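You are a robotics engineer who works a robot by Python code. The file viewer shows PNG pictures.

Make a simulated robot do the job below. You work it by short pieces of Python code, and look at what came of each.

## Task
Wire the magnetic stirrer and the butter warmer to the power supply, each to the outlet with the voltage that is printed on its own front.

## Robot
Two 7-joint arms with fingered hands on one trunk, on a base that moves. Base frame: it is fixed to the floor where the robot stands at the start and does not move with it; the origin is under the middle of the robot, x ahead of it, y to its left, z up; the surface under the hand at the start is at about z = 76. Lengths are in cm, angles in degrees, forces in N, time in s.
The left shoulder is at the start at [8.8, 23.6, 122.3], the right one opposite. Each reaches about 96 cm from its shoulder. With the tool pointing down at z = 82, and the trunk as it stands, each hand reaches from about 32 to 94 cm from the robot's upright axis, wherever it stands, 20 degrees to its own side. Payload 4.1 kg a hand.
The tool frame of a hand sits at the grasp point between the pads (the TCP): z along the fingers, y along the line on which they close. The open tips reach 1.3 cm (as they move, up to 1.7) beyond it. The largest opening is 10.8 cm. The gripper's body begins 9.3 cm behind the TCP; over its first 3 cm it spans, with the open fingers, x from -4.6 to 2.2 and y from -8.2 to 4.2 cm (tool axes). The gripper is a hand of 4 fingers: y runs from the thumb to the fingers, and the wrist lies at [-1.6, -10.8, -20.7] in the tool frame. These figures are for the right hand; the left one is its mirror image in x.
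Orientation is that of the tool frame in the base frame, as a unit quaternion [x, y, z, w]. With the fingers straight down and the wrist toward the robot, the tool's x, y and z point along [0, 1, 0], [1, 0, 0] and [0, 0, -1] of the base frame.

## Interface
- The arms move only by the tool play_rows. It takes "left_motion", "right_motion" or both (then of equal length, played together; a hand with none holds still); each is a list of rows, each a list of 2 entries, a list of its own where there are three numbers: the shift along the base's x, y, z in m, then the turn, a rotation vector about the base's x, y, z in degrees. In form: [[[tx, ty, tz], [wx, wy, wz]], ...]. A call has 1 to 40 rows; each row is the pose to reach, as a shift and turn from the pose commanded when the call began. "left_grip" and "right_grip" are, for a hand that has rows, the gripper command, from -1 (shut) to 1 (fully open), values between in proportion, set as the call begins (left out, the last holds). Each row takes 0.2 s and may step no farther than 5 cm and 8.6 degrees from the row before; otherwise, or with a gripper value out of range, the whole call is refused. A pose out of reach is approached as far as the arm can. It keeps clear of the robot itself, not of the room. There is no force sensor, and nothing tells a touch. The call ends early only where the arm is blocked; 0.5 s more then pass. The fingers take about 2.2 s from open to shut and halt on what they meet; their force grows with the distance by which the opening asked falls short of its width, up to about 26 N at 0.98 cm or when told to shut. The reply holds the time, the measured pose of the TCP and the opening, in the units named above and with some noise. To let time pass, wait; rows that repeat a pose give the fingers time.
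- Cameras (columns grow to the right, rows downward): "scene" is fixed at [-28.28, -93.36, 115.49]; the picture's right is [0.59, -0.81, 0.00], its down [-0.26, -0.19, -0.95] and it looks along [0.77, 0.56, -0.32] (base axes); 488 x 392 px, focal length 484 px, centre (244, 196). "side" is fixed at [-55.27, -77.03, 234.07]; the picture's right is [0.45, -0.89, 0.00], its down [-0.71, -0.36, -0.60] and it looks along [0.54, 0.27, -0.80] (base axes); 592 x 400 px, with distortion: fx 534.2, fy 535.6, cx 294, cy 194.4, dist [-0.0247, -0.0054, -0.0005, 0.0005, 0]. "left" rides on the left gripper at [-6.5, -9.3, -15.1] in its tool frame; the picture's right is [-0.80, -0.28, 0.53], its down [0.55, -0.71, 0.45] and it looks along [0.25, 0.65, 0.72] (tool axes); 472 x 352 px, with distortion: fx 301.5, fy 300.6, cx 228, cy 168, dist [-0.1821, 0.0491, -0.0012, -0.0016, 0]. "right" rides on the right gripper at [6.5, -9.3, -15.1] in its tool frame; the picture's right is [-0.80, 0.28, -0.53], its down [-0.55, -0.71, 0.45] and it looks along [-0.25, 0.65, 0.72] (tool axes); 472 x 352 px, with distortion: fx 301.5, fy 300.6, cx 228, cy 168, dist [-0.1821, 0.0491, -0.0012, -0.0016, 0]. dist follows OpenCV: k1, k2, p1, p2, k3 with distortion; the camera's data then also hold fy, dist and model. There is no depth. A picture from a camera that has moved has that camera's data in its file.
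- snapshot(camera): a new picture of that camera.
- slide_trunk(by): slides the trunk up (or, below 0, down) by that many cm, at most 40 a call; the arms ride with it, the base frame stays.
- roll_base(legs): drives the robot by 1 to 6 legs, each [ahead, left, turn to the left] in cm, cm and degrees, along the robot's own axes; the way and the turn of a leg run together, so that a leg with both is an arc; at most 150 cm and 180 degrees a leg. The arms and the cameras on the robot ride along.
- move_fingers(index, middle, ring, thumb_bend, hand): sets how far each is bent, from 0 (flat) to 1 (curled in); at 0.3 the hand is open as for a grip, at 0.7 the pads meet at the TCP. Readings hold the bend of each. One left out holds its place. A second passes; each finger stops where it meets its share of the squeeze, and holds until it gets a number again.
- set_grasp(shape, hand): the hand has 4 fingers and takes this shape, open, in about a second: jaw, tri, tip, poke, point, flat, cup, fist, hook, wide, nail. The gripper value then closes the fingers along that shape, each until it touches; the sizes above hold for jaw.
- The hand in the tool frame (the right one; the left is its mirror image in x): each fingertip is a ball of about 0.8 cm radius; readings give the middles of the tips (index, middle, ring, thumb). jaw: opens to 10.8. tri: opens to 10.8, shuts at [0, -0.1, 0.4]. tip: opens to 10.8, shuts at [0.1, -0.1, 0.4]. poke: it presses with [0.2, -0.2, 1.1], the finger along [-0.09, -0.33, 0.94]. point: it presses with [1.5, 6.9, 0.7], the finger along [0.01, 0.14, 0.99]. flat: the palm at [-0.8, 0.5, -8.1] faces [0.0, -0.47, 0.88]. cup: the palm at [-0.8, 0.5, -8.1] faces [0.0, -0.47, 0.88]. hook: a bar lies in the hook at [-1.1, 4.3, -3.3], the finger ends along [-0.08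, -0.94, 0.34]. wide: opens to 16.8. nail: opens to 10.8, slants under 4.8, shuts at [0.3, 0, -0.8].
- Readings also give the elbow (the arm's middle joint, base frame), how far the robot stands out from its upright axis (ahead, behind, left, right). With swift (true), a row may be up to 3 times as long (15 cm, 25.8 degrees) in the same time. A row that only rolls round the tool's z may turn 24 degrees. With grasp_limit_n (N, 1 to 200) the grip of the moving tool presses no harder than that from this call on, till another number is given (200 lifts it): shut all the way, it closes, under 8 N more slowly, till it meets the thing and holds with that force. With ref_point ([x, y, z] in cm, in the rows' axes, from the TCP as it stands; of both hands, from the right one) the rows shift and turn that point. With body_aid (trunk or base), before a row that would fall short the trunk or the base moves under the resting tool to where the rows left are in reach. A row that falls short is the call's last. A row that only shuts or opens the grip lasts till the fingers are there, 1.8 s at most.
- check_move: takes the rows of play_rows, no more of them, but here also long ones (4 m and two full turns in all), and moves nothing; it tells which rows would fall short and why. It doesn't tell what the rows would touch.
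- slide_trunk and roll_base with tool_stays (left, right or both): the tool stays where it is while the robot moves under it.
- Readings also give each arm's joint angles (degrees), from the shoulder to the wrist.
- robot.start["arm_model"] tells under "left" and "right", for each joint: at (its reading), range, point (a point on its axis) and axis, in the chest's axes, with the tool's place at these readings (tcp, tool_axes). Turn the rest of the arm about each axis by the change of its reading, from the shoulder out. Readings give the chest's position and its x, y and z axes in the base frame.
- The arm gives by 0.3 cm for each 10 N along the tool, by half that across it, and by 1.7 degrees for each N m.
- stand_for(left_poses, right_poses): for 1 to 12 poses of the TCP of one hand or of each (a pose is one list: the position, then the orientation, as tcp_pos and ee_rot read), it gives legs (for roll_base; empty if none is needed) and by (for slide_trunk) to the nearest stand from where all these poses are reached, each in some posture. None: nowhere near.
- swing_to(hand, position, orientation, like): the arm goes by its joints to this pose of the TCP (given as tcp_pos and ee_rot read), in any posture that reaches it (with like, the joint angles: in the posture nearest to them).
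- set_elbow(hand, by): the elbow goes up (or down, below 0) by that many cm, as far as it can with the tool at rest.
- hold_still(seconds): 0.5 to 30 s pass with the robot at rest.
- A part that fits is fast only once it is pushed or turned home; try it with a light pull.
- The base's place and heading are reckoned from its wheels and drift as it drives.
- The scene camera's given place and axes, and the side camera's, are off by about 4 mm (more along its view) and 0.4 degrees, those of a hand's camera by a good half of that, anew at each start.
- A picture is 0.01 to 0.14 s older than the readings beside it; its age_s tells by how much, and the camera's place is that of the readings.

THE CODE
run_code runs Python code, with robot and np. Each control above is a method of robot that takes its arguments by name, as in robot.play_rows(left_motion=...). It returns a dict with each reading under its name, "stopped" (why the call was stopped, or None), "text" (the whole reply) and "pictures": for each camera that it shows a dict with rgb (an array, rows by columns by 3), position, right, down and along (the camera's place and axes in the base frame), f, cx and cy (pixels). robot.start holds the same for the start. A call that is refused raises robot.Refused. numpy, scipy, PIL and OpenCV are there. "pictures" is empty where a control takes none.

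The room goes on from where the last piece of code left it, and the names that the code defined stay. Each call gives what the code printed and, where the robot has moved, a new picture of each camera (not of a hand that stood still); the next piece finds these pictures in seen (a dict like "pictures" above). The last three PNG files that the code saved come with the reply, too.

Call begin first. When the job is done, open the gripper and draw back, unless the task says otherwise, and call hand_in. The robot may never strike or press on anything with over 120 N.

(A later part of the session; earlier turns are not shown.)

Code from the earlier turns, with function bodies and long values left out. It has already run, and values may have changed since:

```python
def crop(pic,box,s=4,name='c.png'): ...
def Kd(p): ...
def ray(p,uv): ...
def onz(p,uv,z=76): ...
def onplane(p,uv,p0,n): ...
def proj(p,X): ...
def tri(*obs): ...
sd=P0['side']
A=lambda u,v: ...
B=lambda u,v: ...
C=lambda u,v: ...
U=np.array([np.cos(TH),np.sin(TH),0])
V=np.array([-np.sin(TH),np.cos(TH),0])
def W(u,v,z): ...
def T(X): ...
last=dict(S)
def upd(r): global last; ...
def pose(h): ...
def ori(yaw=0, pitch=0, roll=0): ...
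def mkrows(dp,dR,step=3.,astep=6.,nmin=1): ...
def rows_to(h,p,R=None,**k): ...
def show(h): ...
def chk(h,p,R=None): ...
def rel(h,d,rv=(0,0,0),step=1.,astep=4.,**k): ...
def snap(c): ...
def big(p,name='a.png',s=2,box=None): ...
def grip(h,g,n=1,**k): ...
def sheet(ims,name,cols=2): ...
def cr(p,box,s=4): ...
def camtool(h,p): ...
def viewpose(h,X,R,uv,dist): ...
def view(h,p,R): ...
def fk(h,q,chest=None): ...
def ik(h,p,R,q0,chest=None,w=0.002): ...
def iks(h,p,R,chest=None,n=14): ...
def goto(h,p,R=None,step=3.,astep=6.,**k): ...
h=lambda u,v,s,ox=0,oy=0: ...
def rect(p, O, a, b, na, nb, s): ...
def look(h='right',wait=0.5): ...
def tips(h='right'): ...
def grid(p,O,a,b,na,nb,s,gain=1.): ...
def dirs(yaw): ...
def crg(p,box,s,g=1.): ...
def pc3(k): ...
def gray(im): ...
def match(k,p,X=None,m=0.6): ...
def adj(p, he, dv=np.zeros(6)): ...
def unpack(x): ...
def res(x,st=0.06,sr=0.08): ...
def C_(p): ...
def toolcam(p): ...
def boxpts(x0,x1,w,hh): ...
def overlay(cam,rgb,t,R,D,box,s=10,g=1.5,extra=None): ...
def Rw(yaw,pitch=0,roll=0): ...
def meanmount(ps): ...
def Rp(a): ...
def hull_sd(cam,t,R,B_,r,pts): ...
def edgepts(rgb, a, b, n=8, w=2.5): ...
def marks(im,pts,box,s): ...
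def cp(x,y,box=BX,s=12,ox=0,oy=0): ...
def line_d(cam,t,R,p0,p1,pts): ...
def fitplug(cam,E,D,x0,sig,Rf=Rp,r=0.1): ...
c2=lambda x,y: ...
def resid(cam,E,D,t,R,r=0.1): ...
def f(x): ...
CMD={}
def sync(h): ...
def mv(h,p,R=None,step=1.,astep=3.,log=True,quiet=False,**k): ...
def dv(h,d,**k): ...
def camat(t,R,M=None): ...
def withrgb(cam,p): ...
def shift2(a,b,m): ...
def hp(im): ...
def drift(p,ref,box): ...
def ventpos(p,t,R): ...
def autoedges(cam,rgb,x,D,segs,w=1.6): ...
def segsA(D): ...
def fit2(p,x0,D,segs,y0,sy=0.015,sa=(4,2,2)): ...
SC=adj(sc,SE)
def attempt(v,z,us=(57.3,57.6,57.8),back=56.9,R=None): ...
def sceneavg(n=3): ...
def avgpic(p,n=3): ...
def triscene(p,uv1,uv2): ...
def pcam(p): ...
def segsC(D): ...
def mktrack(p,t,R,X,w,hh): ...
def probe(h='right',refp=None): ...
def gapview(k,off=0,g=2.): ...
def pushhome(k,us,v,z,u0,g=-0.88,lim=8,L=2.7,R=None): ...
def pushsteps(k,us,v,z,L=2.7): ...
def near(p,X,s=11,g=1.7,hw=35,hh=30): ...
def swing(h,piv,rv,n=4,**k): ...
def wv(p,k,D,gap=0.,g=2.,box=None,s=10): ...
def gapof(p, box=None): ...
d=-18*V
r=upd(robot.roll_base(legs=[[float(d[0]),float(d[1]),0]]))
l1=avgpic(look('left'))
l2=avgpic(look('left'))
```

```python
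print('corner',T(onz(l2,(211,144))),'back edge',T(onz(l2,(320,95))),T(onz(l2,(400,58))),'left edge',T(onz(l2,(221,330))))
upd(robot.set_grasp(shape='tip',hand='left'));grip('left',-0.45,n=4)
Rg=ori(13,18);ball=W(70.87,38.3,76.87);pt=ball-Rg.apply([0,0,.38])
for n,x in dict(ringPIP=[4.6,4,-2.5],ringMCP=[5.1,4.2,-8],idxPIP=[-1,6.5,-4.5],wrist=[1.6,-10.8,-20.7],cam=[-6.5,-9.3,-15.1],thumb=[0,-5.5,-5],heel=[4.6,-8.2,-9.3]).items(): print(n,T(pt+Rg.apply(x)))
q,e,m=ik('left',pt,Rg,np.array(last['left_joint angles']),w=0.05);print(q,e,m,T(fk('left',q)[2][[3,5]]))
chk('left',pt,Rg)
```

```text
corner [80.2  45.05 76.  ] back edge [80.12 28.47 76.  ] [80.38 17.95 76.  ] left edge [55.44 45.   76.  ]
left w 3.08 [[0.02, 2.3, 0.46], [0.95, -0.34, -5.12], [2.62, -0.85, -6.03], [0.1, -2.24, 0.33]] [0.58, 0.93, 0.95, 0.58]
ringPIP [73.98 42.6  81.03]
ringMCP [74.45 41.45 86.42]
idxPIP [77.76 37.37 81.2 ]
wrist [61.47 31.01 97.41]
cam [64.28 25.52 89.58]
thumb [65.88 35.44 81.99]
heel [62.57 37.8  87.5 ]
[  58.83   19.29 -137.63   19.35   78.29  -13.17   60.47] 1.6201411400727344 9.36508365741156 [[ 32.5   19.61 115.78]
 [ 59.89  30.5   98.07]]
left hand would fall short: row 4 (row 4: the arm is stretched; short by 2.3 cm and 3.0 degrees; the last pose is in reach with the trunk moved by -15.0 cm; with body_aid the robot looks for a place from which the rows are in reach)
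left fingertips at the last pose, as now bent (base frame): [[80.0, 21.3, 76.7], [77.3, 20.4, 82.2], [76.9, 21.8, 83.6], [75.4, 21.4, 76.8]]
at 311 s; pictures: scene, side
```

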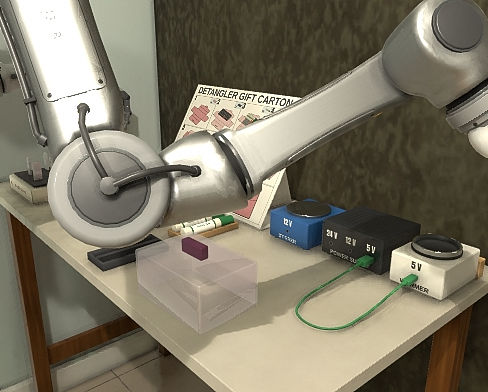

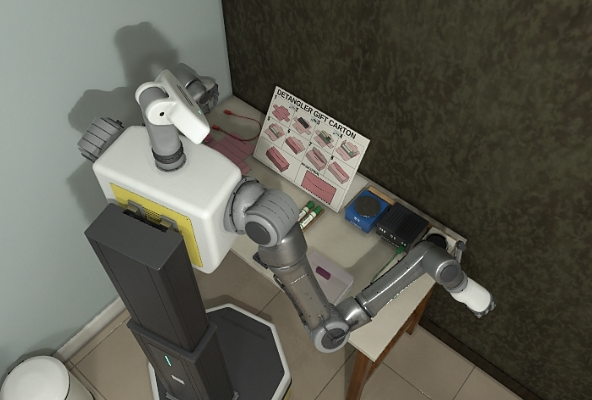

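```python
mv('right',CMD['right'][0]+W(0,0,6),step=3)
mv('left',W(66,36,89),Rg,step=2);show('left')
r=upd(robot.slide_trunk(by=-11,tool_stays='both'));show('left');show('right');print(r['chest position'])
sync('left');sync('right')
q,e,m=ik('left',pt,Rg,np.array(last['left_joint angles']),w=0.05);print(q,e,m,T(fk('left',q)[2][[3,5]]))
chk('left',pt,Rg)
```

```text
right cmd [ 47.84 -84.22 102.01] err [-0.05 -0.11  0.01  0.    0.    0.  ] w 3.97 [-0.04  2.68  0.4  -0.26 -2.7   0.32]
left cmd [66. 36. 89.] err [-0.06  0.01  0.17 -0.04  0.06  0.09] w 3.08 [ 0.02  2.3   0.46  0.1  -2.24  0.33]
left T [65.94 36.01 89.17] base [72.35 20.25 89.17] w 3.08 j [33.9, 25.5, -24.0, 66.5, 6.7, -60.7, 20.9] elbow [ 22.72  24.79 108.89] t 314.4
left T [65.92 36.11 89.14] base [72.35 20.36 89.14] w 3.08 j [37.1, 30.0, -21.2, 79.8, 11.7, -75.6, 18.3] elbow [ 23.38  27.52 100.82] t 316.7
right T [ 47.91 -84.24 101.87] base [ 27.73 -92.86 101.87] w 3.97 j [-3.0, 37.6, 44.9, 118.4, 4.8, -108.6, 70.9] elbow [ 17.98 -64.35  95.87] t 316.7
[-3.8, -17.92, 125.1]
[ 45.06  22.8  -28.1   43.11  10.94 -48.43  19.41] 0.008288898434245589 41.10782359696377 [[ 28.95  22.71 102.49]
 [ 61.43  31.01  97.42]]
every row is in reach
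left fingertips at the last pose, as now bent (base frame): [[79.9, 21.3, 76.8], [77.2, 20.5, 82.3], [76.8, 21.8, 83.7], [75.3, 21.4, 77.0]]
at 317 s; pictures: scene, right, left, side
```

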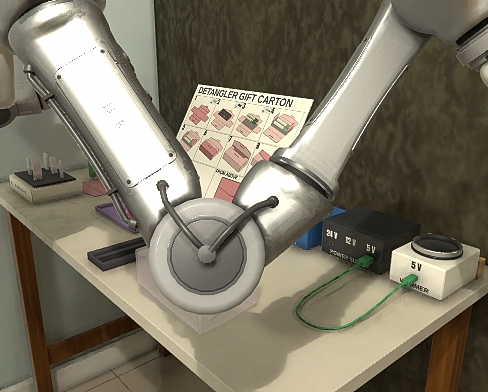

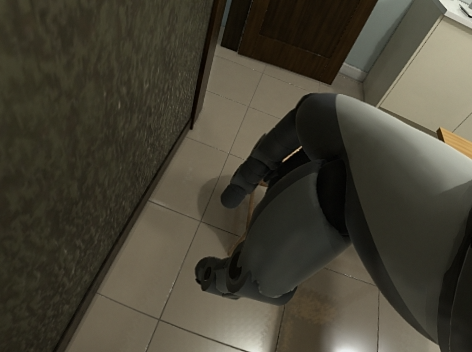

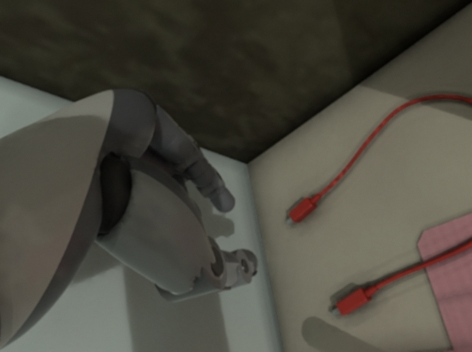

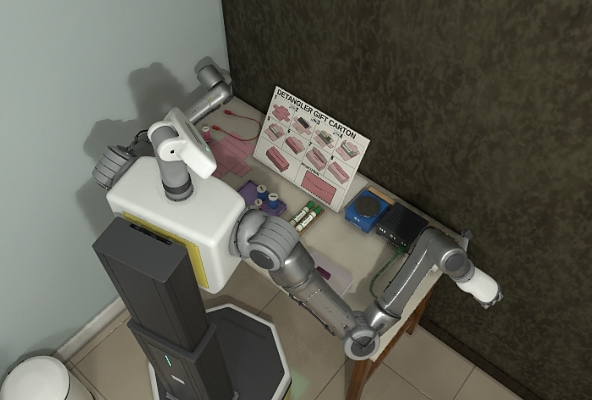

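```python
l3=look('left')
mv('left',pt+W(-1,-.5,7),Rg,step=2);l4=look('left')
mv('left',pt+W(0,0,3.5),Rg,step=1);l5=look('left');show('left');print(tips('left')[[0,3]])
f,l=dirs(103)
sheet([grid(p,W(70.8,38.6,77.3),-l,-f,3,3.5,70,1.7) for p in (l2,l3,l4,l5)],'a.png',4)
```

```text
left cmd [69.9  37.69 84.23] err [ 0.09  0.11  0.08 -0.13  0.12  0.11] w 3.08 [ 0.02  2.3   0.46  0.1  -2.24  0.33]
left cmd [70.9  38.19 80.73] err [ 0.14 -0.12  0.01 -0.04  0.06  0.09] w 3.08 [ 0.02  2.3   0.46  0.1  -2.24  0.33]
left T [71.02 38.08 80.75] base [77.77 21.13 80.75] w 3.08 j [43.8, 24.7, -25.2, 52.2, 11.0, -55.8, 17.9] elbow [ 27.83  24.15 102.31] t 320.5
[[73.23 38.76 80.32]
 [68.8  37.77 80.47]]
at 321 s; pictures: scene, left, side, a.png
```

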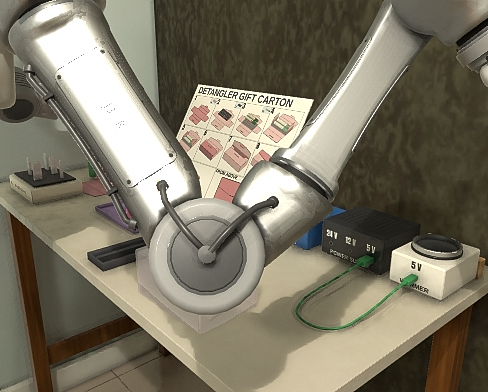

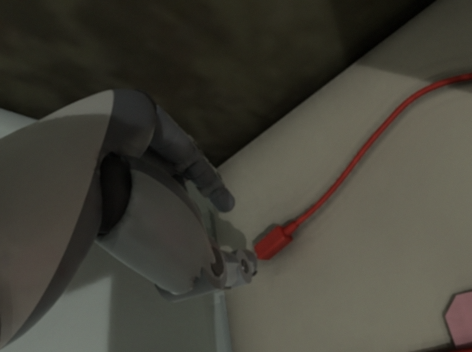

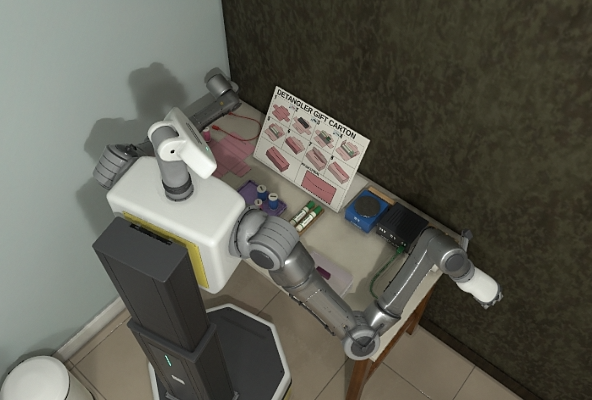

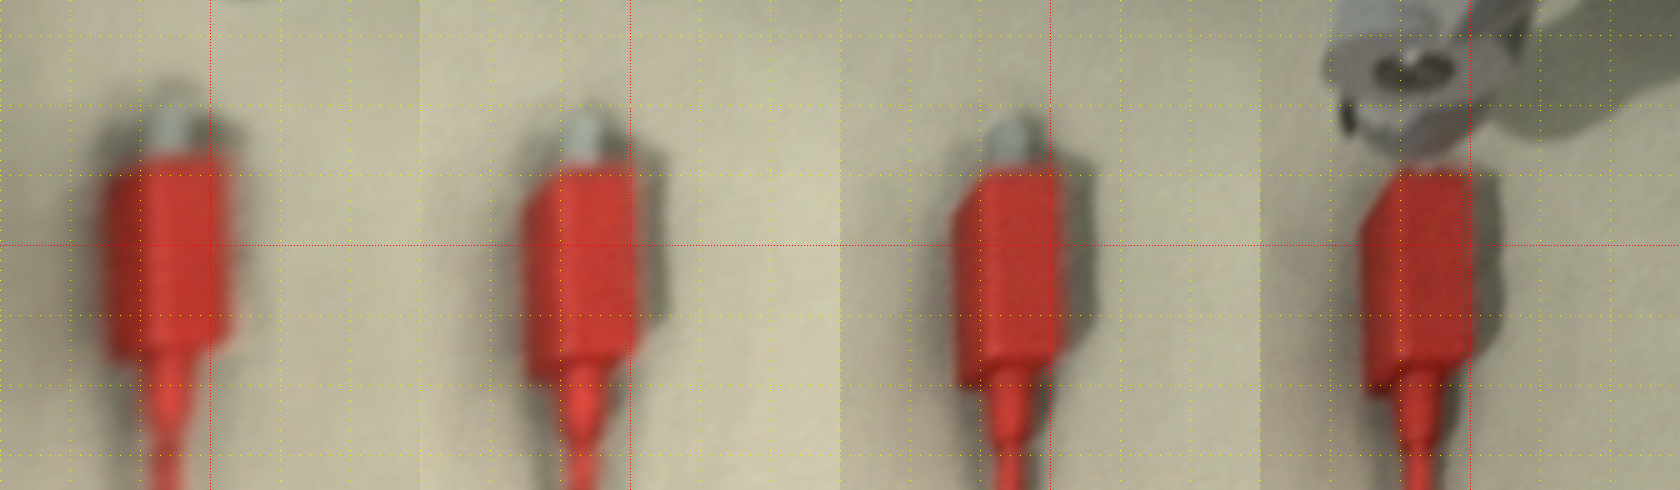

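```python
pt=W(70.5,38.2,76.8)-Rg.apply([0,0,.38])
mv('left',pt+W(0,0,1.2),step=.8)
for dz in (.4,.15,-.05):
    mv('left',pt+W(0,0,dz),step=.3,log=False)
l6=look('left')
grip('left',-1,n=4,grasp_limit_n=6);l7=look('left')
grip('left',-1,n=3,grasp_limit_n=14)
mv('left',pt+W(0,-.3,3),step=.8);l8=look('left')
sheet([crg(p,(190,160,310,280),5,1.7) for p in (l6,l7,l8)],'a.png',3)
```

```text
left cmd [70.53 38.09 78.36] err [-0.02 -0.14  0.06 -0.04  0.06  0.09] w 3.08 [ 0.02  2.3   0.46  0.1  -2.24  0.33]
left cmd [70.53 38.09 77.56] err [-0.09 -0.06 -0.   -0.04  0.06  0.09] w 3.08 [ 0.02  2.3   0.46  0.1  -2.24  0.33]
left cmd [70.53 38.09 77.31] err [ 0.09 -0.03  0.08 -0.04  0.06  0.09] w 3.08 [ 0.02  2.3   0.46  0.1  -2.24  0.33]
left cmd [70.53 38.09 77.11] err [ 0.06 -0.06  0.26 -0.16 -0.13  0.07] w 3.05 [ 0.02  2.3   0.46  0.1  -2.24  0.33]
left w 0.5 [[-0.09, 1.21, 0.45], [0.86, -0.48, -5.78], [2.68, -0.75, -6.69], [0.01, -1.16, 0.36]] [0.66, 0.97, 0.99, 0.69]
left w 0.6 [[-0.14, 1.06, 0.49], [0.85, -0.16, -6.36], [2.7, -0.44, -7.07], [-0.06, -1.1, 0.26]] [0.66, 1.0, 1.0, 0.68]
left cmd [70.53 37.79 80.16] err [ 0.1  -0.01 -0.11 -0.19  0.02  0.09] w 0.68 [-0.22  0.93  0.41  0.05 -1.33  0.38]
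at 330 s; pictures: scene, left, side, a.png
```

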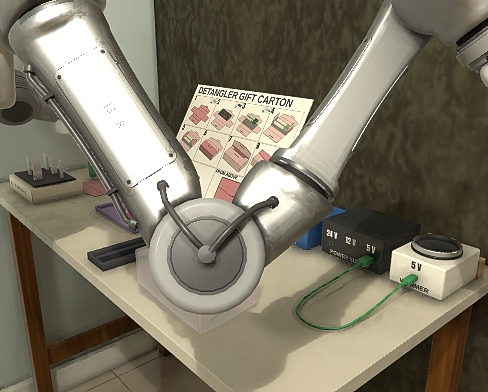

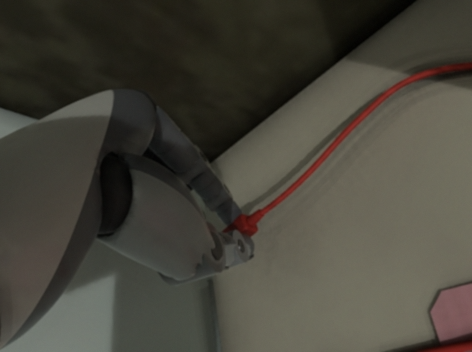

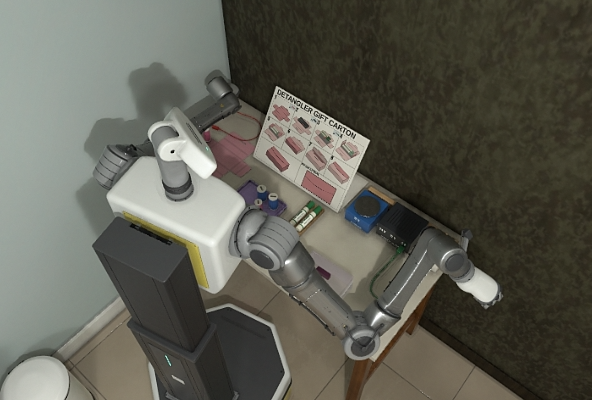

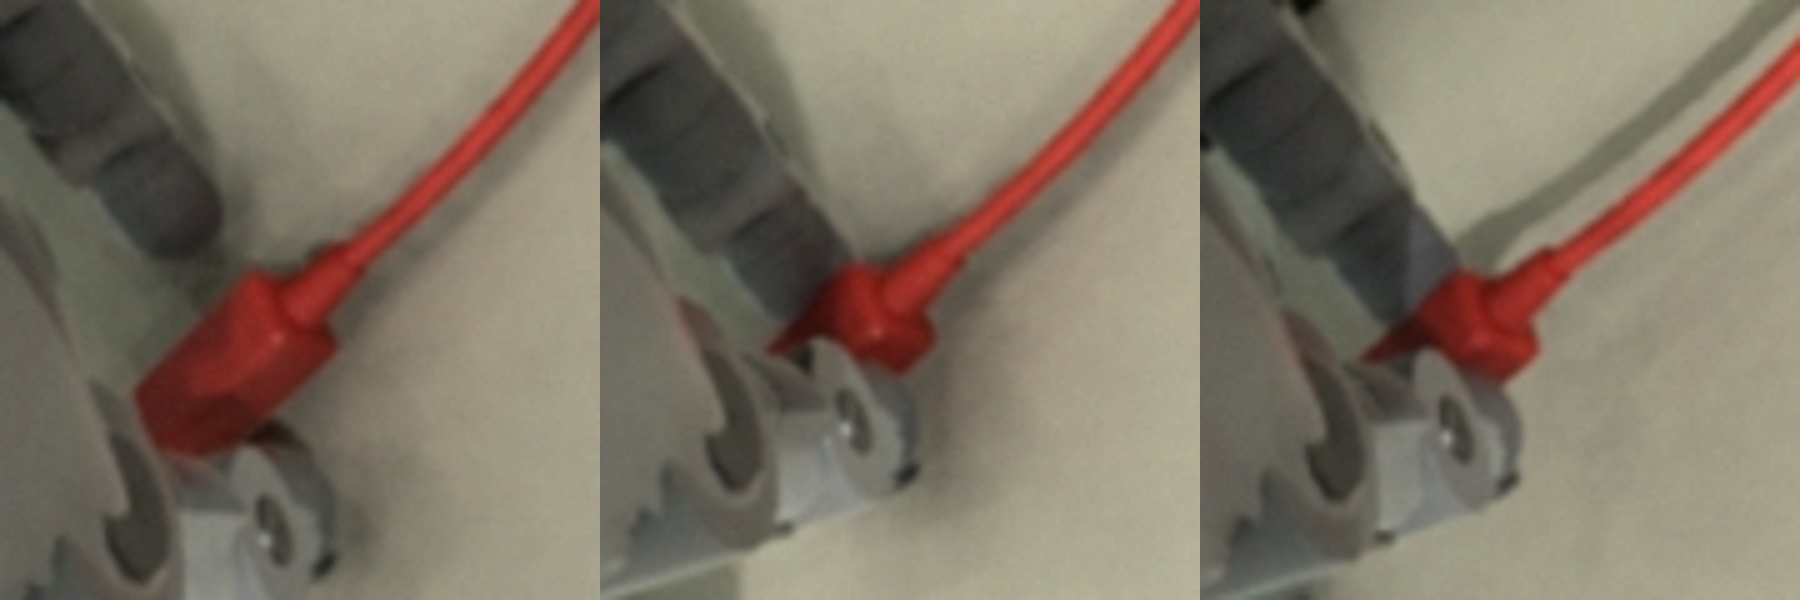

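```python
mv('left',W(68,33,90),step=1.2);mv('left',W(65,30,100),ori(8,10),step=1.2);show('left')
a=snap('side');b=snap('left')
upd(robot.slide_trunk(by=10));show('left');sync('left');sync('right')
sheet([cr(a,(170,40,290,180),6),cr(snap('side'),(170,40,290,180),6)],'a.png')
```

```text
left cmd [68. 33. 90.] err [ 0.05 -0.08  0.2  -0.11 -0.05  0.16] w 0.54 [-0.04  1.09  0.38 -0.05 -1.27  0.37]
left cmd [ 65.  30. 100.] err [ 0.08 -0.13  0.18 -0.06 -0.22 -0.06] w 0.54 [-0.04  1.09  0.38 -0.05 -1.27  0.37]
left T [ 65.08  29.87 100.18] base [ 70.13  14.46 100.18] w 0.54 j [41.0, 29.7, -14.3, 94.8, 21.2, -91.7, 16.0] elbow [ 25.44  27.32 102.53] t 334.8
left T [ 65.15  29.86 109.98] base [ 70.2   14.44 109.98] w 0.54 j [41.4, 30.0, -14.6, 94.9, 21.6, -91.9, 16.3] elbow [ 25.53  27.59 112.36] t 337.0
at 337 s; pictures: scene, right, left, side, a.png
```

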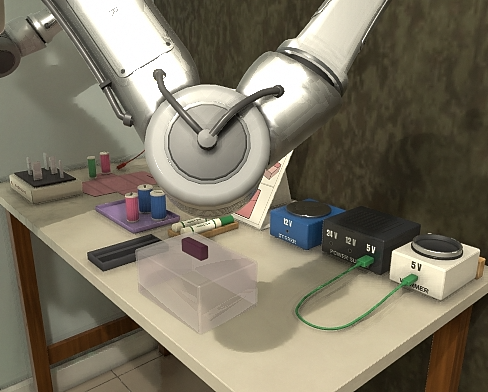

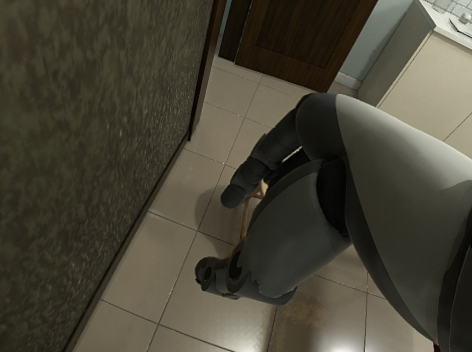

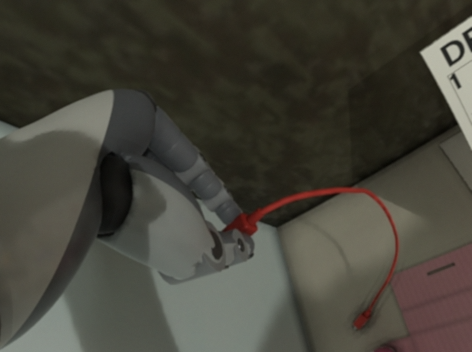

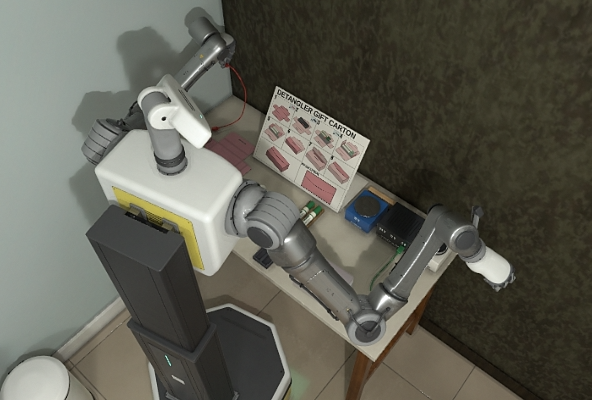

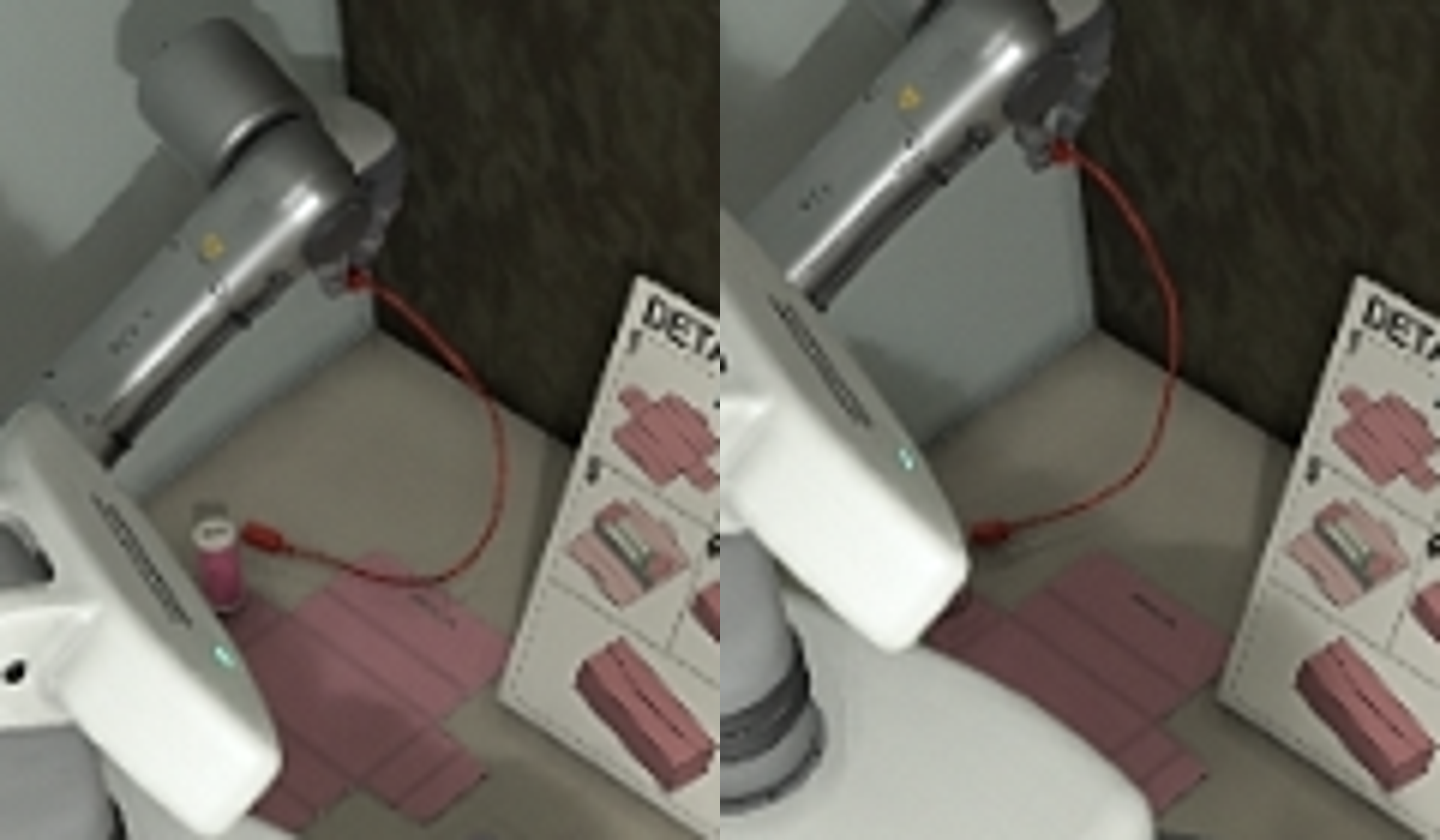

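```python
chk('left',W(63,34,116),ori(0,45))
mv('left',W(63,34,112),ori(0,45),step=1,astep=3);a=snap('side');show('left')
mv('left',W(63,33,118),step=.5);b=snap('side');show('left')
upd(robot.slide_trunk(by=7));show('left');sync('left');sync('right');robot.hold_still(seconds=1.5)
sheet([cr(x,(160,10,290,180),5) for x in (a,b,snap('side'))],'a.png',3)
```

```text
every row is in reach
left fingertips at the last pose, as now bent (base frame): [[70.0, 19.1, 115.7], [67.8, 15.3, 121.3], [67.8, 16.1, 123.0], [67.8, 19.5, 115.9]]
left cmd [ 63.  34. 112.] err [-0.18 -0.06  0.2  -0.33  0.24  0.01] w 0.6 [-0.04  1.09  0.38 -0.05 -1.27  0.37]
left T [ 62.82  33.94 112.2 ] base [ 68.85  18.94 112.2 ] w 0.6 j [40.0, 37.5, -31.3, 100.0, 2.7, -90.4, 6.6] elbow [ 23.43  31.02 113.78] t 340.4
left cmd [ 63.  33. 118.] err [ 0.01  0.01  0.12  0.01  0.16 -0.12] w 0.57 [-0.04  1.09  0.38 -0.05 -1.27  0.37]
left T [ 63.01  33.01 118.12] base [ 68.82  17.99 118.12] w 0.57 j [44.8, 38.1, -29.9, 102.8, 5.4, -96.8, 4.5] elbow [ 25.44  31.37 116.31] t 343.8
left T [ 62.92  33.07 125.05] base [ 68.75  18.07 125.05] w 0.56 j [44.7, 38.2, -29.9, 102.7, 5.5, -96.7, 4.5] elbow [ 25.34  31.14 123.4 ] t 345.5
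at 347 s; pictures: scene, right, left, side, a.png
```

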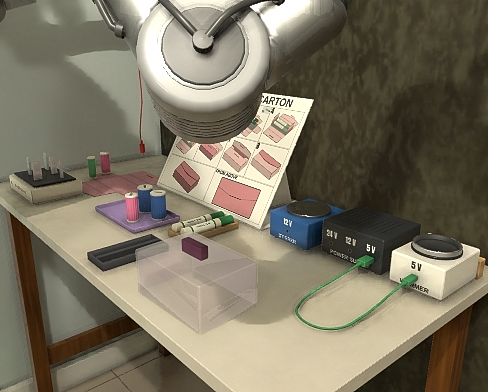

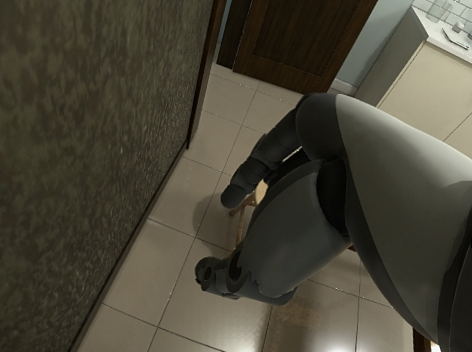

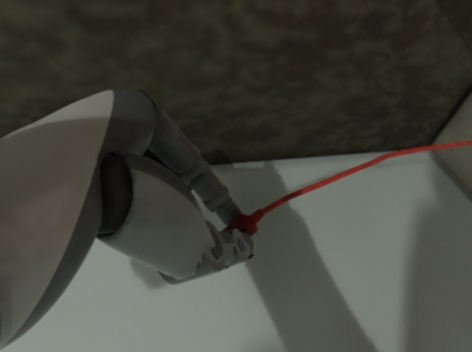

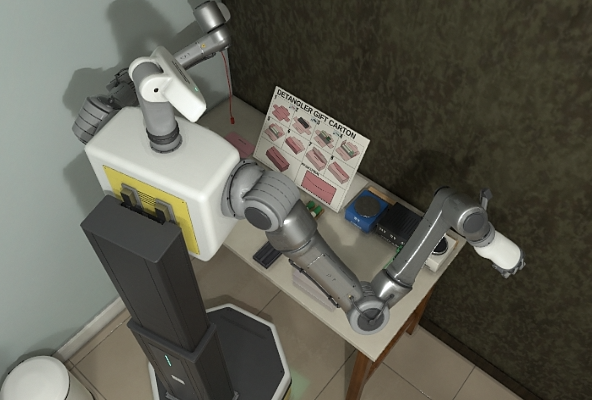

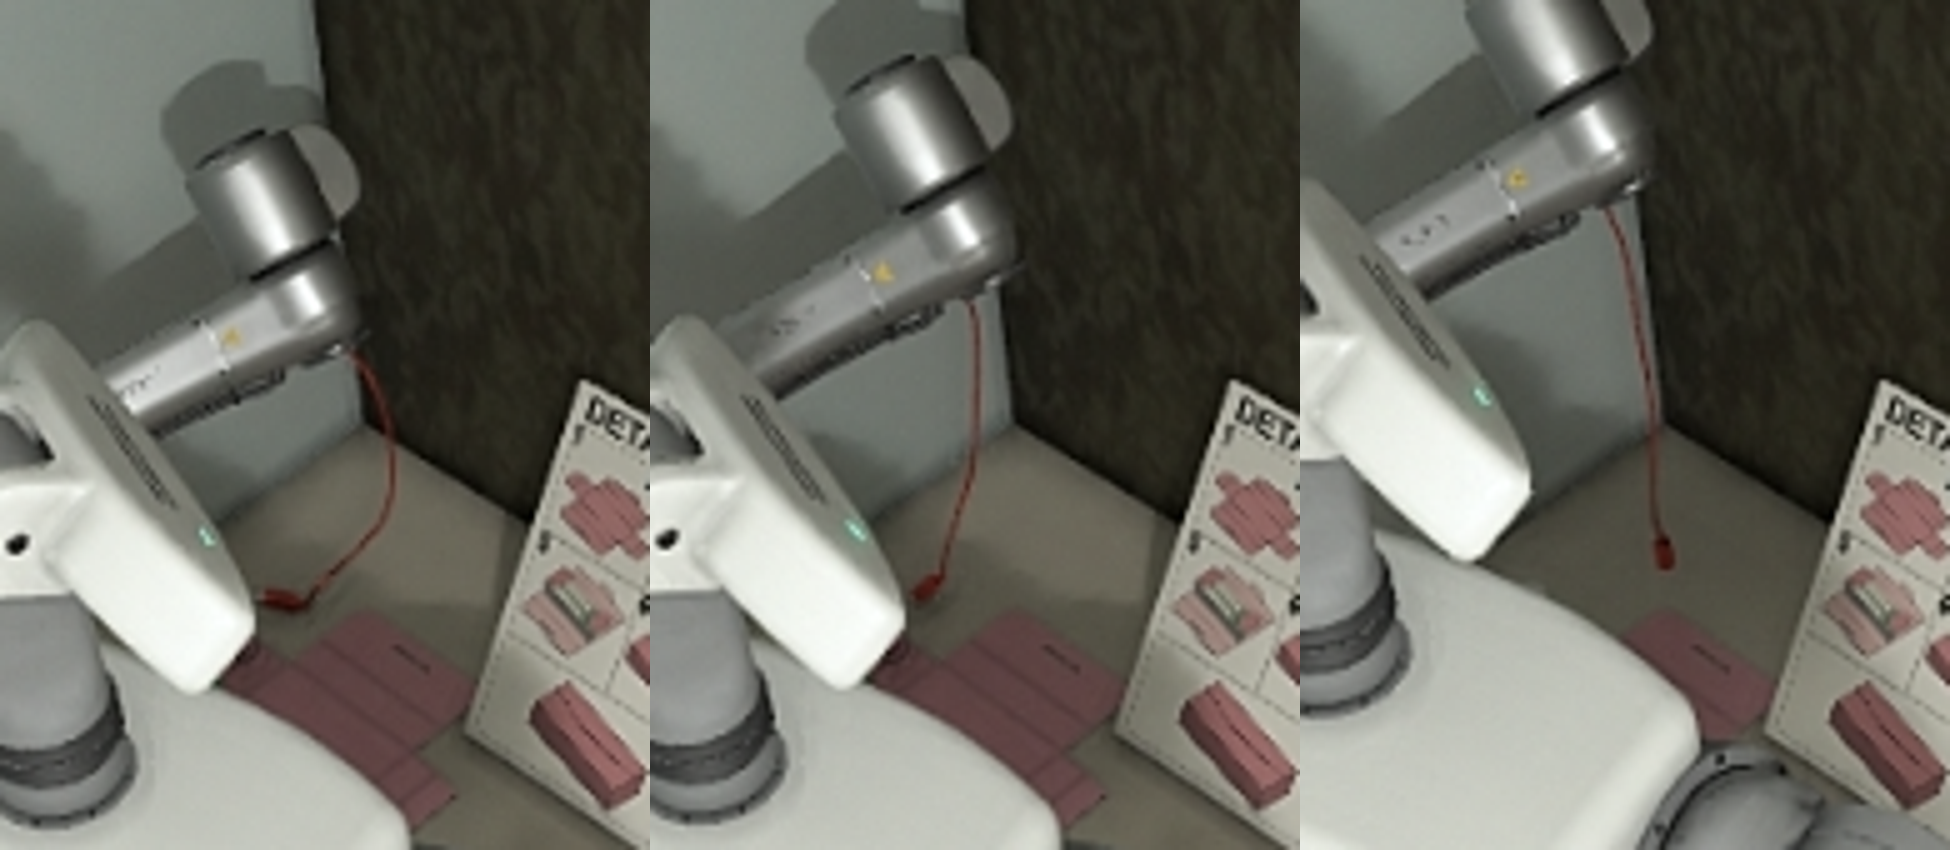

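```python
print(tri((SC,(142,153)),(sd,(160+(1665-1300)/5,10+568/5))),last['chest position'],last['trunk travel left (down, up)'])
def simpath(h,poses,dz=0):
    q=np.array(last[h+'_joint angles']);ch=(np.array(last['chest position'])+[0,0,dz],np.array(last['chest axes']).T)
    for p,R in poses:
        q,e,m=ik(h,p,R,q,ch,w=0.05);print(T(p),q.round(0),'err',round(e,2),'margin',round(m),T(fk(h,q,ch)[2][[3,5]]).round(0).ravel())
simpath('left',[(W(56,25,131),ori(0,45)),(W(53,0,131),ori(-30,45)),(W(53,-20,131),ori(-60,45)),(W(55,-38,131),ori(-90,45)),(W(55,-38,115),ori(-90,45)),(W(50,-42,100),ori(-90,30))])
simpath('left',[(W(53,-20,115),ori(-60,45)),(W(55,-38,115),ori(-90,45)),(W(50,-42,100),ori(-90,30)),(W(50,-45,85),ori(-90,20)),(W(52,-46,77.2),ori(-90,18))],dz=-15)
```

```text
(array([67.58, 12.39, 82.23]), [0.02, 0.02]) [-3.85, -17.83, 141.8] [-92.6, 1.4]
[ 56.  25. 131.] [  45.   16.  -15.  115.  -16. -115.  -18.] err 0.01 margin 0 [ 30.  19. 118.  45.  12. 147.]
[ 53.  -0. 131.] [  40.  -16.  -27.  123.  -31. -115.  -39.] err 0.01 margin 0 [ 28.  -2. 115.  37.  -6. 147.]
[ 53. -20. 131.] [  41.  -23.  -41.  118.  -14. -109.  -37.] err 0.0 margin 0 [ 27.  -7. 116.  36. -17. 147.]
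[ 55. -38. 131.] [ 54. -23. -43. 102.  14. -90. -38.] err 0.0 margin 0 [ 31.  -8. 121.  42. -27. 147.]
[ 55. -38. 115.] [ 38. -15. -58.  98.   8. -71. -36.] err 0.0 margin 8 [ 26.  -3. 113.  42. -27. 131.]
[ 50. -42. 100.] [ 31. -17. -65.  83.  12. -61. -31.] err 0.0 margin 6 [ 22.  -4. 111.  41. -31. 119.]
[ 53. -20. 115.] [  60.    4.  -57.  124.   12. -107.    2.] err 0.0 margin 8 [ 36.   8. 109.  36. -17. 131.]
[ 55. -38. 115.] [ 68.  -6. -57. 105.  27. -80. -14.] err 0.0 margin 17 [ 38.   1. 112.  42. -27. 131.]
[ 50. -42. 100.] [ 57. -10. -67.  98.  28. -73.  -9.] err 0.0 margin 13 [ 34.  -0. 106.  41. -31. 119.]
[ 50. -45.  85.] [ 50. -14. -74.  76.  32. -56. -14.] err 0.0 margin 9 [ 30.  -3. 103.  44. -34. 105.]
[ 52.  -46.   77.2] [ 50. -20. -77.  57.  39. -43. -21.] err 0.0 margin 3 [ 29.  -7. 103.  47. -35.  97.]
at 347 s; pictures: none, as the robot has not moved
```

```python
mv('left',W(55,30,127),ori(0,45,-12),step=1.2);show('left')
d=-8*V
r=upd(robot.roll_base(legs=[[float(d[0]),float(d[1]),0]]));print(r['robot x, y, heading']);sync('left');sync('right');show('left');show('right')
simpath('left',[(W(54,0,127),ori(-20,45,-12)),(W(54,-20,126),ori(-40,45,-12)),(W(58,-42,123),ori(-60,45,-5)),(W(45,-43,108),ori(-60,45))])
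simpath('left',[(W(45,-43,108),ori(-60,45)),(W(43,-38,95),ori(-60,30)),(W(47,-34,85),ori(-60,20)),(W(51,-32,77.2),ori(-60,18))],dz=-12)
chk('left',W(54,-20,126),ori(-40,45,-12))
```

```text
left cmd [ 55.  30. 127.] err [-0.16  0.14 -0.02  0.04 -0.17  0.14] w 0.58 [-0.04  1.09  0.38 -0.01 -1.19  0.26]
left T [ 54.84  30.14 126.98] base [ 60.21  17.03 126.98] w 0.58 j [32.6, 42.5, -24.8, 126.5, 3.3, -96.5, 4.7] elbow [ 17.96  34.06 119.98] t 353.2
[-5.9, -25.35, 0.0]
left T [ 55.2   21.69 127.06] base [ 58.67   8.72 127.06] w 0.57 j [32.6, 42.5, -24.8, 126.5, 3.3, -96.4, 4.7] elbow [ 18.02  25.96 119.97] t 355.0
right T [ 47.71 -92.51 118.86] base [  25.68 -100.87  118.86] w 3.96 j [-3.0, 37.6, 44.9, 118.5, 4.8, -108.8, 70.8] elbow [ 17.99 -72.48 113.04] t 355.0
[ 54.   0. 127.] [  41.   27.  -43.  136.   -2. -106.    4.] err 0.0 margin 8 [ 26.  16. 118.  36.  -6. 141.]
[ 54. -20. 126.] [  48.   11.  -58.  129.   -4. -102.    4.] err 0.0 margin 13 [ 31.   6. 117.  35. -19. 140.]
[ 58. -42. 123.] [ 59.  -9. -65.  99.   3. -86.   4.] err 0.0 margin 14 [ 35.  -8. 122.  41. -37. 138.]
[ 45. -43. 108.] [ 44. -10. -88. 100. -13. -92.  18.] err 0.0 margin 13 [ 28.  -8. 114.  28. -40. 124.]
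[ 45. -43. 108.] [  50.  -15.  -76.  109.   -7. -105.    8.] err 0.0 margin 8 [ 30. -12. 106.  28. -40. 124.]
[ 43. -38.  95.] [ 36.  -2. -79. 113.  -4. -91.  14.] err 0.0 margin 21 [ 25.  -3.  99.  30. -33. 114.]
[ 47. -34.  85.] [ 32.   6. -75. 104.   5. -71.  12.] err 0.0 margin 29 [ 23.   2.  97.  37. -27. 105.]
[ 51.  -32.   77.2] [ 32.   7. -74.  90.   8. -56.  10.] err 0.0 margin 30 [ 22.   3.  97.  41. -25.  97.]
every row is in reach
left fingertips at the last pose, as now bent (base frame): [[48.8, -32.2, 125.8], [44.1, -32.4, 131.1], [44.5, -31.6, 132.8], [47.6, -30.3, 125.6]]
at 356 s; pictures: scene, right, left, side
```

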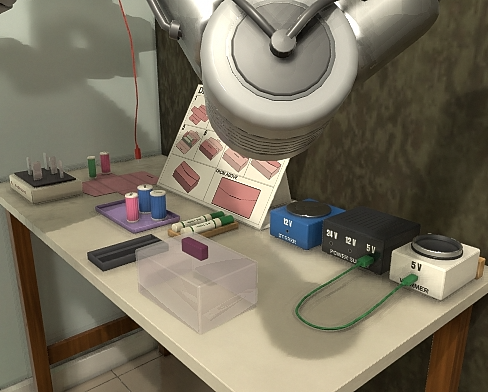

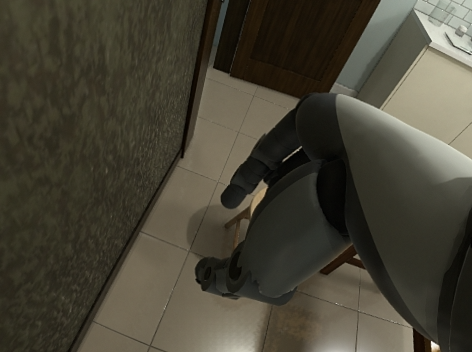

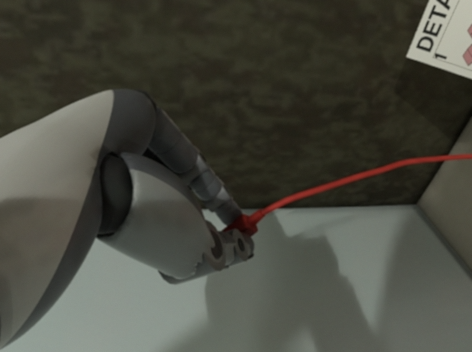

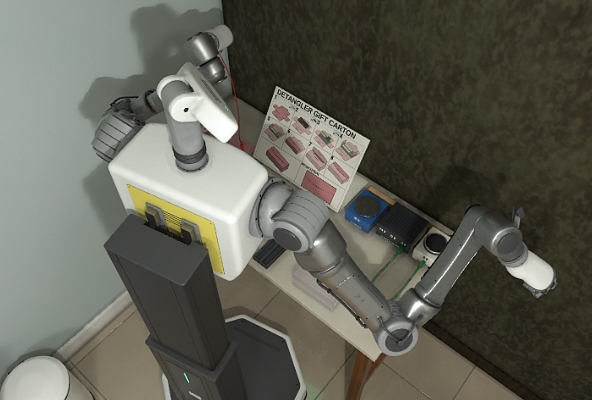

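```python
mv('left',W(55,0,128),ori(-20,45,-12),step=1.2,astep=2);show('left')
mv('left',W(55,-20,128),ori(-40,45,-12),step=1.2,astep=2);show('left')
mv('left',W(57,-40,125),ori(-60,45,-5),step=1.2,astep=2);show('left')
upd(robot.hold_still(seconds=3))
def redblob(p,box=None):
    a=p['rgb'].astype(float);return (a[...,0]>1.9*a[...,1])&(a[...,0]>70)&(a[...,0]>1.9*a[...,2])
sheet([cr(snap('scene'),(200,100,420,320),4),cr(snap('side'),(260,120,480,340),4)],'a.png')
```

```text
left cmd [ 55.  -0. 128.] err [-0.15  0.16 -0.15 -0.16  0.21  0.37] w 0.59 [-0.04  1.09  0.38  0.03 -1.27  0.32]
left T [ 54.85   0.16 127.85] base [ 53.48 -12.18 127.85] w 0.59 j [42.5, 26.8, -42.3, 135.0, -0.7, -106.9, 4.0] elbow [ 26.67  16.87 118.35] t 363.1
left cmd [ 55. -20. 128.] err [-0.24  0.08  0.12 -0.04 -0.11  0.16] w 0.61 [-0.04  1.09  0.38  0.03 -1.27  0.32]
left T [ 54.76 -19.92 128.12] base [ 48.88 -31.73 128.12] w 0.61 j [52.2, 12.3, -56.9, 129.7, 0.2, -103.7, 6.4] elbow [ 33.23   6.56 119.75] t 367.4
left cmd [ 57. -40. 125.] err [-0.14  0.25 -0.03 -0.26 -0.37  0.12] w 0.55 [-0.04  1.09  0.38 -0.02 -1.21  0.27]
left T [ 56.86 -39.75 124.97] base [ 46.46 -51.52 124.97] w 0.55 j [70.6, 1.1, -71.5, 107.5, 12.2, -87.9, 18.3] elbow [ 38.96  -2.88 128.6 ] t 371.4
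at 375 s; pictures: scene, left, side, a.png
```

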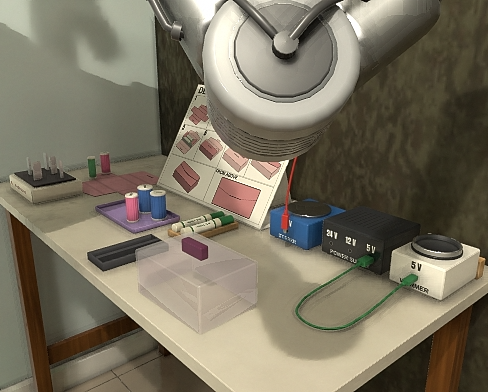

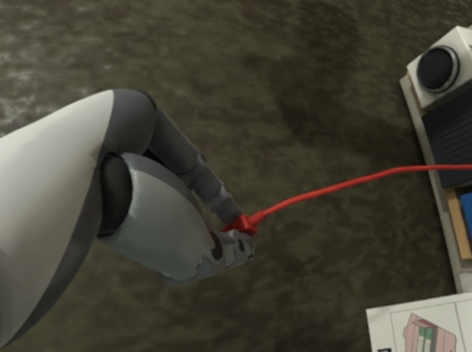

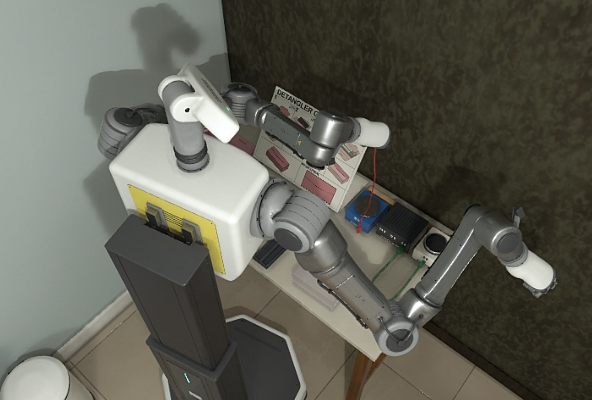

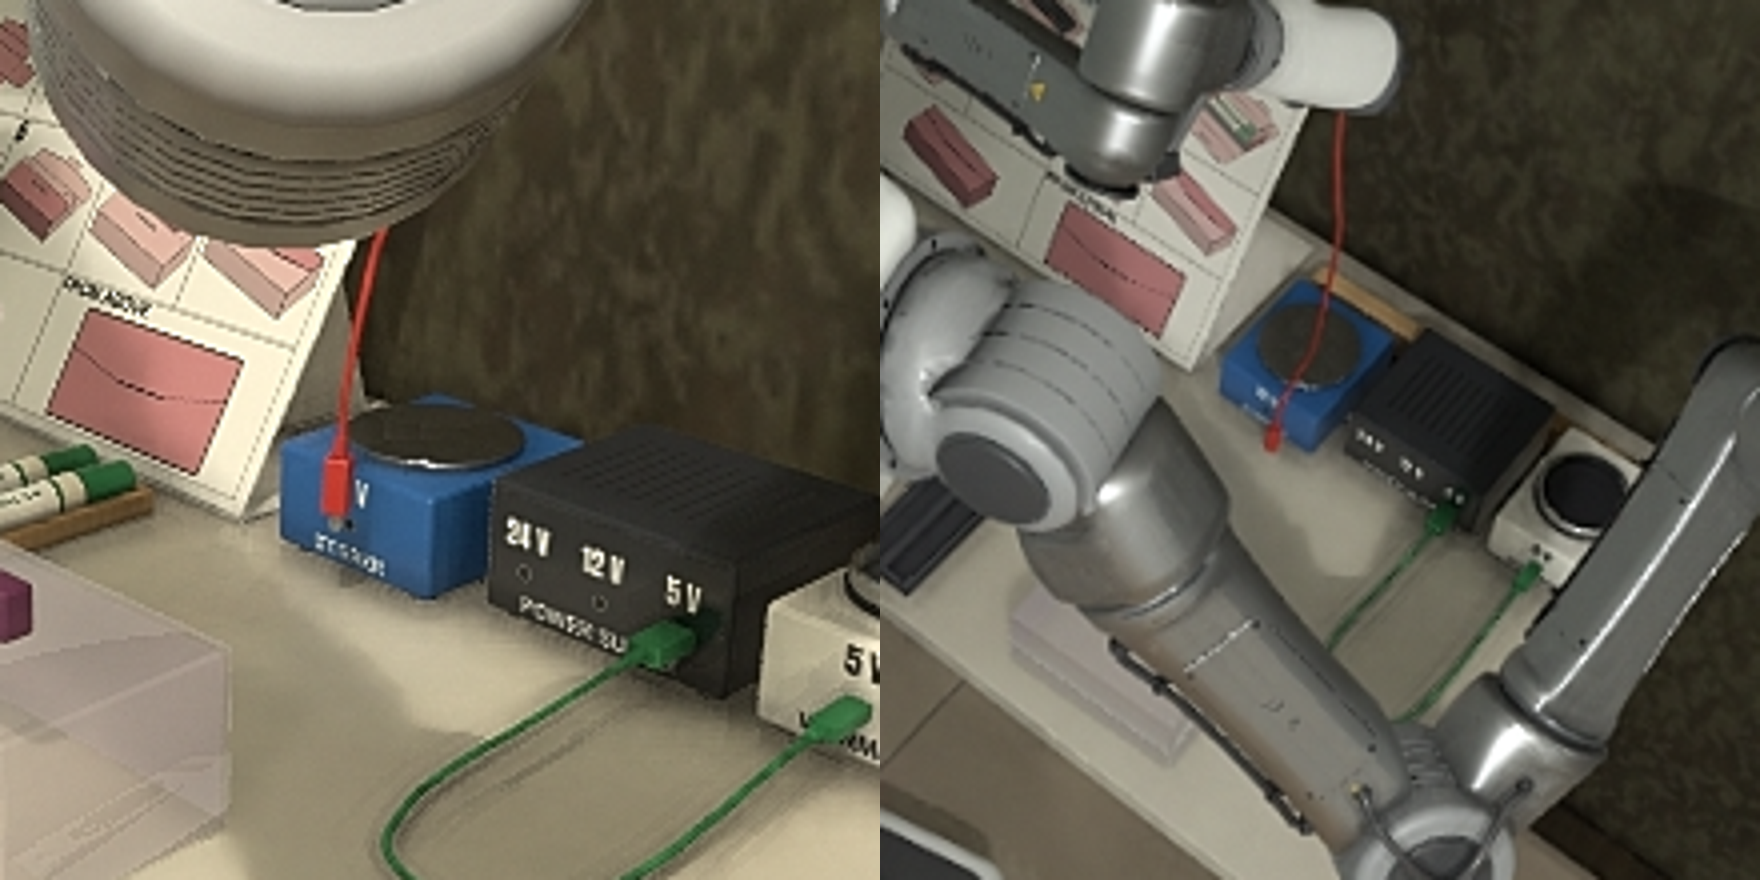

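```python
Xn,e=tri((SC,(200+336/4-.5,100+528/4-.5)),(sd,(260+(1271-880)/4-.5,120+453/4-.5)));print(T(Xn),e)
off=CMD['left'][0]-Xn;print(T(off))
tgt=W(55,-45.5,76.1)+off
mv('left',tgt+W(0,0,3),step=.7);robot.hold_still(seconds=2)
mv('left',tgt+W(0,0,-.2),step=.5);a=snap('scene')
mv('left',tgt+W(-5,0,-2.5),step=.7);b=snap('scene')
mv('left',tgt+W(-9,1,-7),step=.8);c_=snap('scene');show('left')
sheet([cr(x,(220,150,400,320),3) for x in (a,b,c_)],'a.png',3)
```

```text
[ 53.59 -40.33  81.18] [0.09, 0.09]
[ 3.41  0.33 43.82]
left cmd [ 58.41 -45.17 122.92] err [-0.09  0.31  0.1  -0.17 -0.33  0.16] w 0.53 [-0.04  1.09  0.38 -0.02 -1.21  0.27]
left cmd [ 58.41 -45.17 119.72] err [-0.15  0.2   0.13 -0.31 -0.23  0.1 ] w 0.49 [-0.04  1.09  0.38 -0.03 -1.19  0.3 ]
left cmd [ 53.41 -45.17 117.42] err [-0.15  0.24  0.03  0.03 -0.11  0.13] w 0.55 [-0.04  1.09  0.38 -0.06 -1.28  0.28]
left cmd [ 49.41 -44.17 112.92] err [-0.23  0.36  0.09 -0.01 -0.01  0.13] w 0.58 [-0.07  0.94  0.47 -0.06 -1.28  0.28]
left T [ 49.19 -43.81 113.01] base [ 38.07 -53.75 113.01] w 0.58 j [83.3, -2.7, -100.0, 106.7, 12.1, -84.4, 52.7] elbow [ 40.48  -7.32 134.57] t 387.0
at 387 s; pictures: scene, left, side, a.png
```

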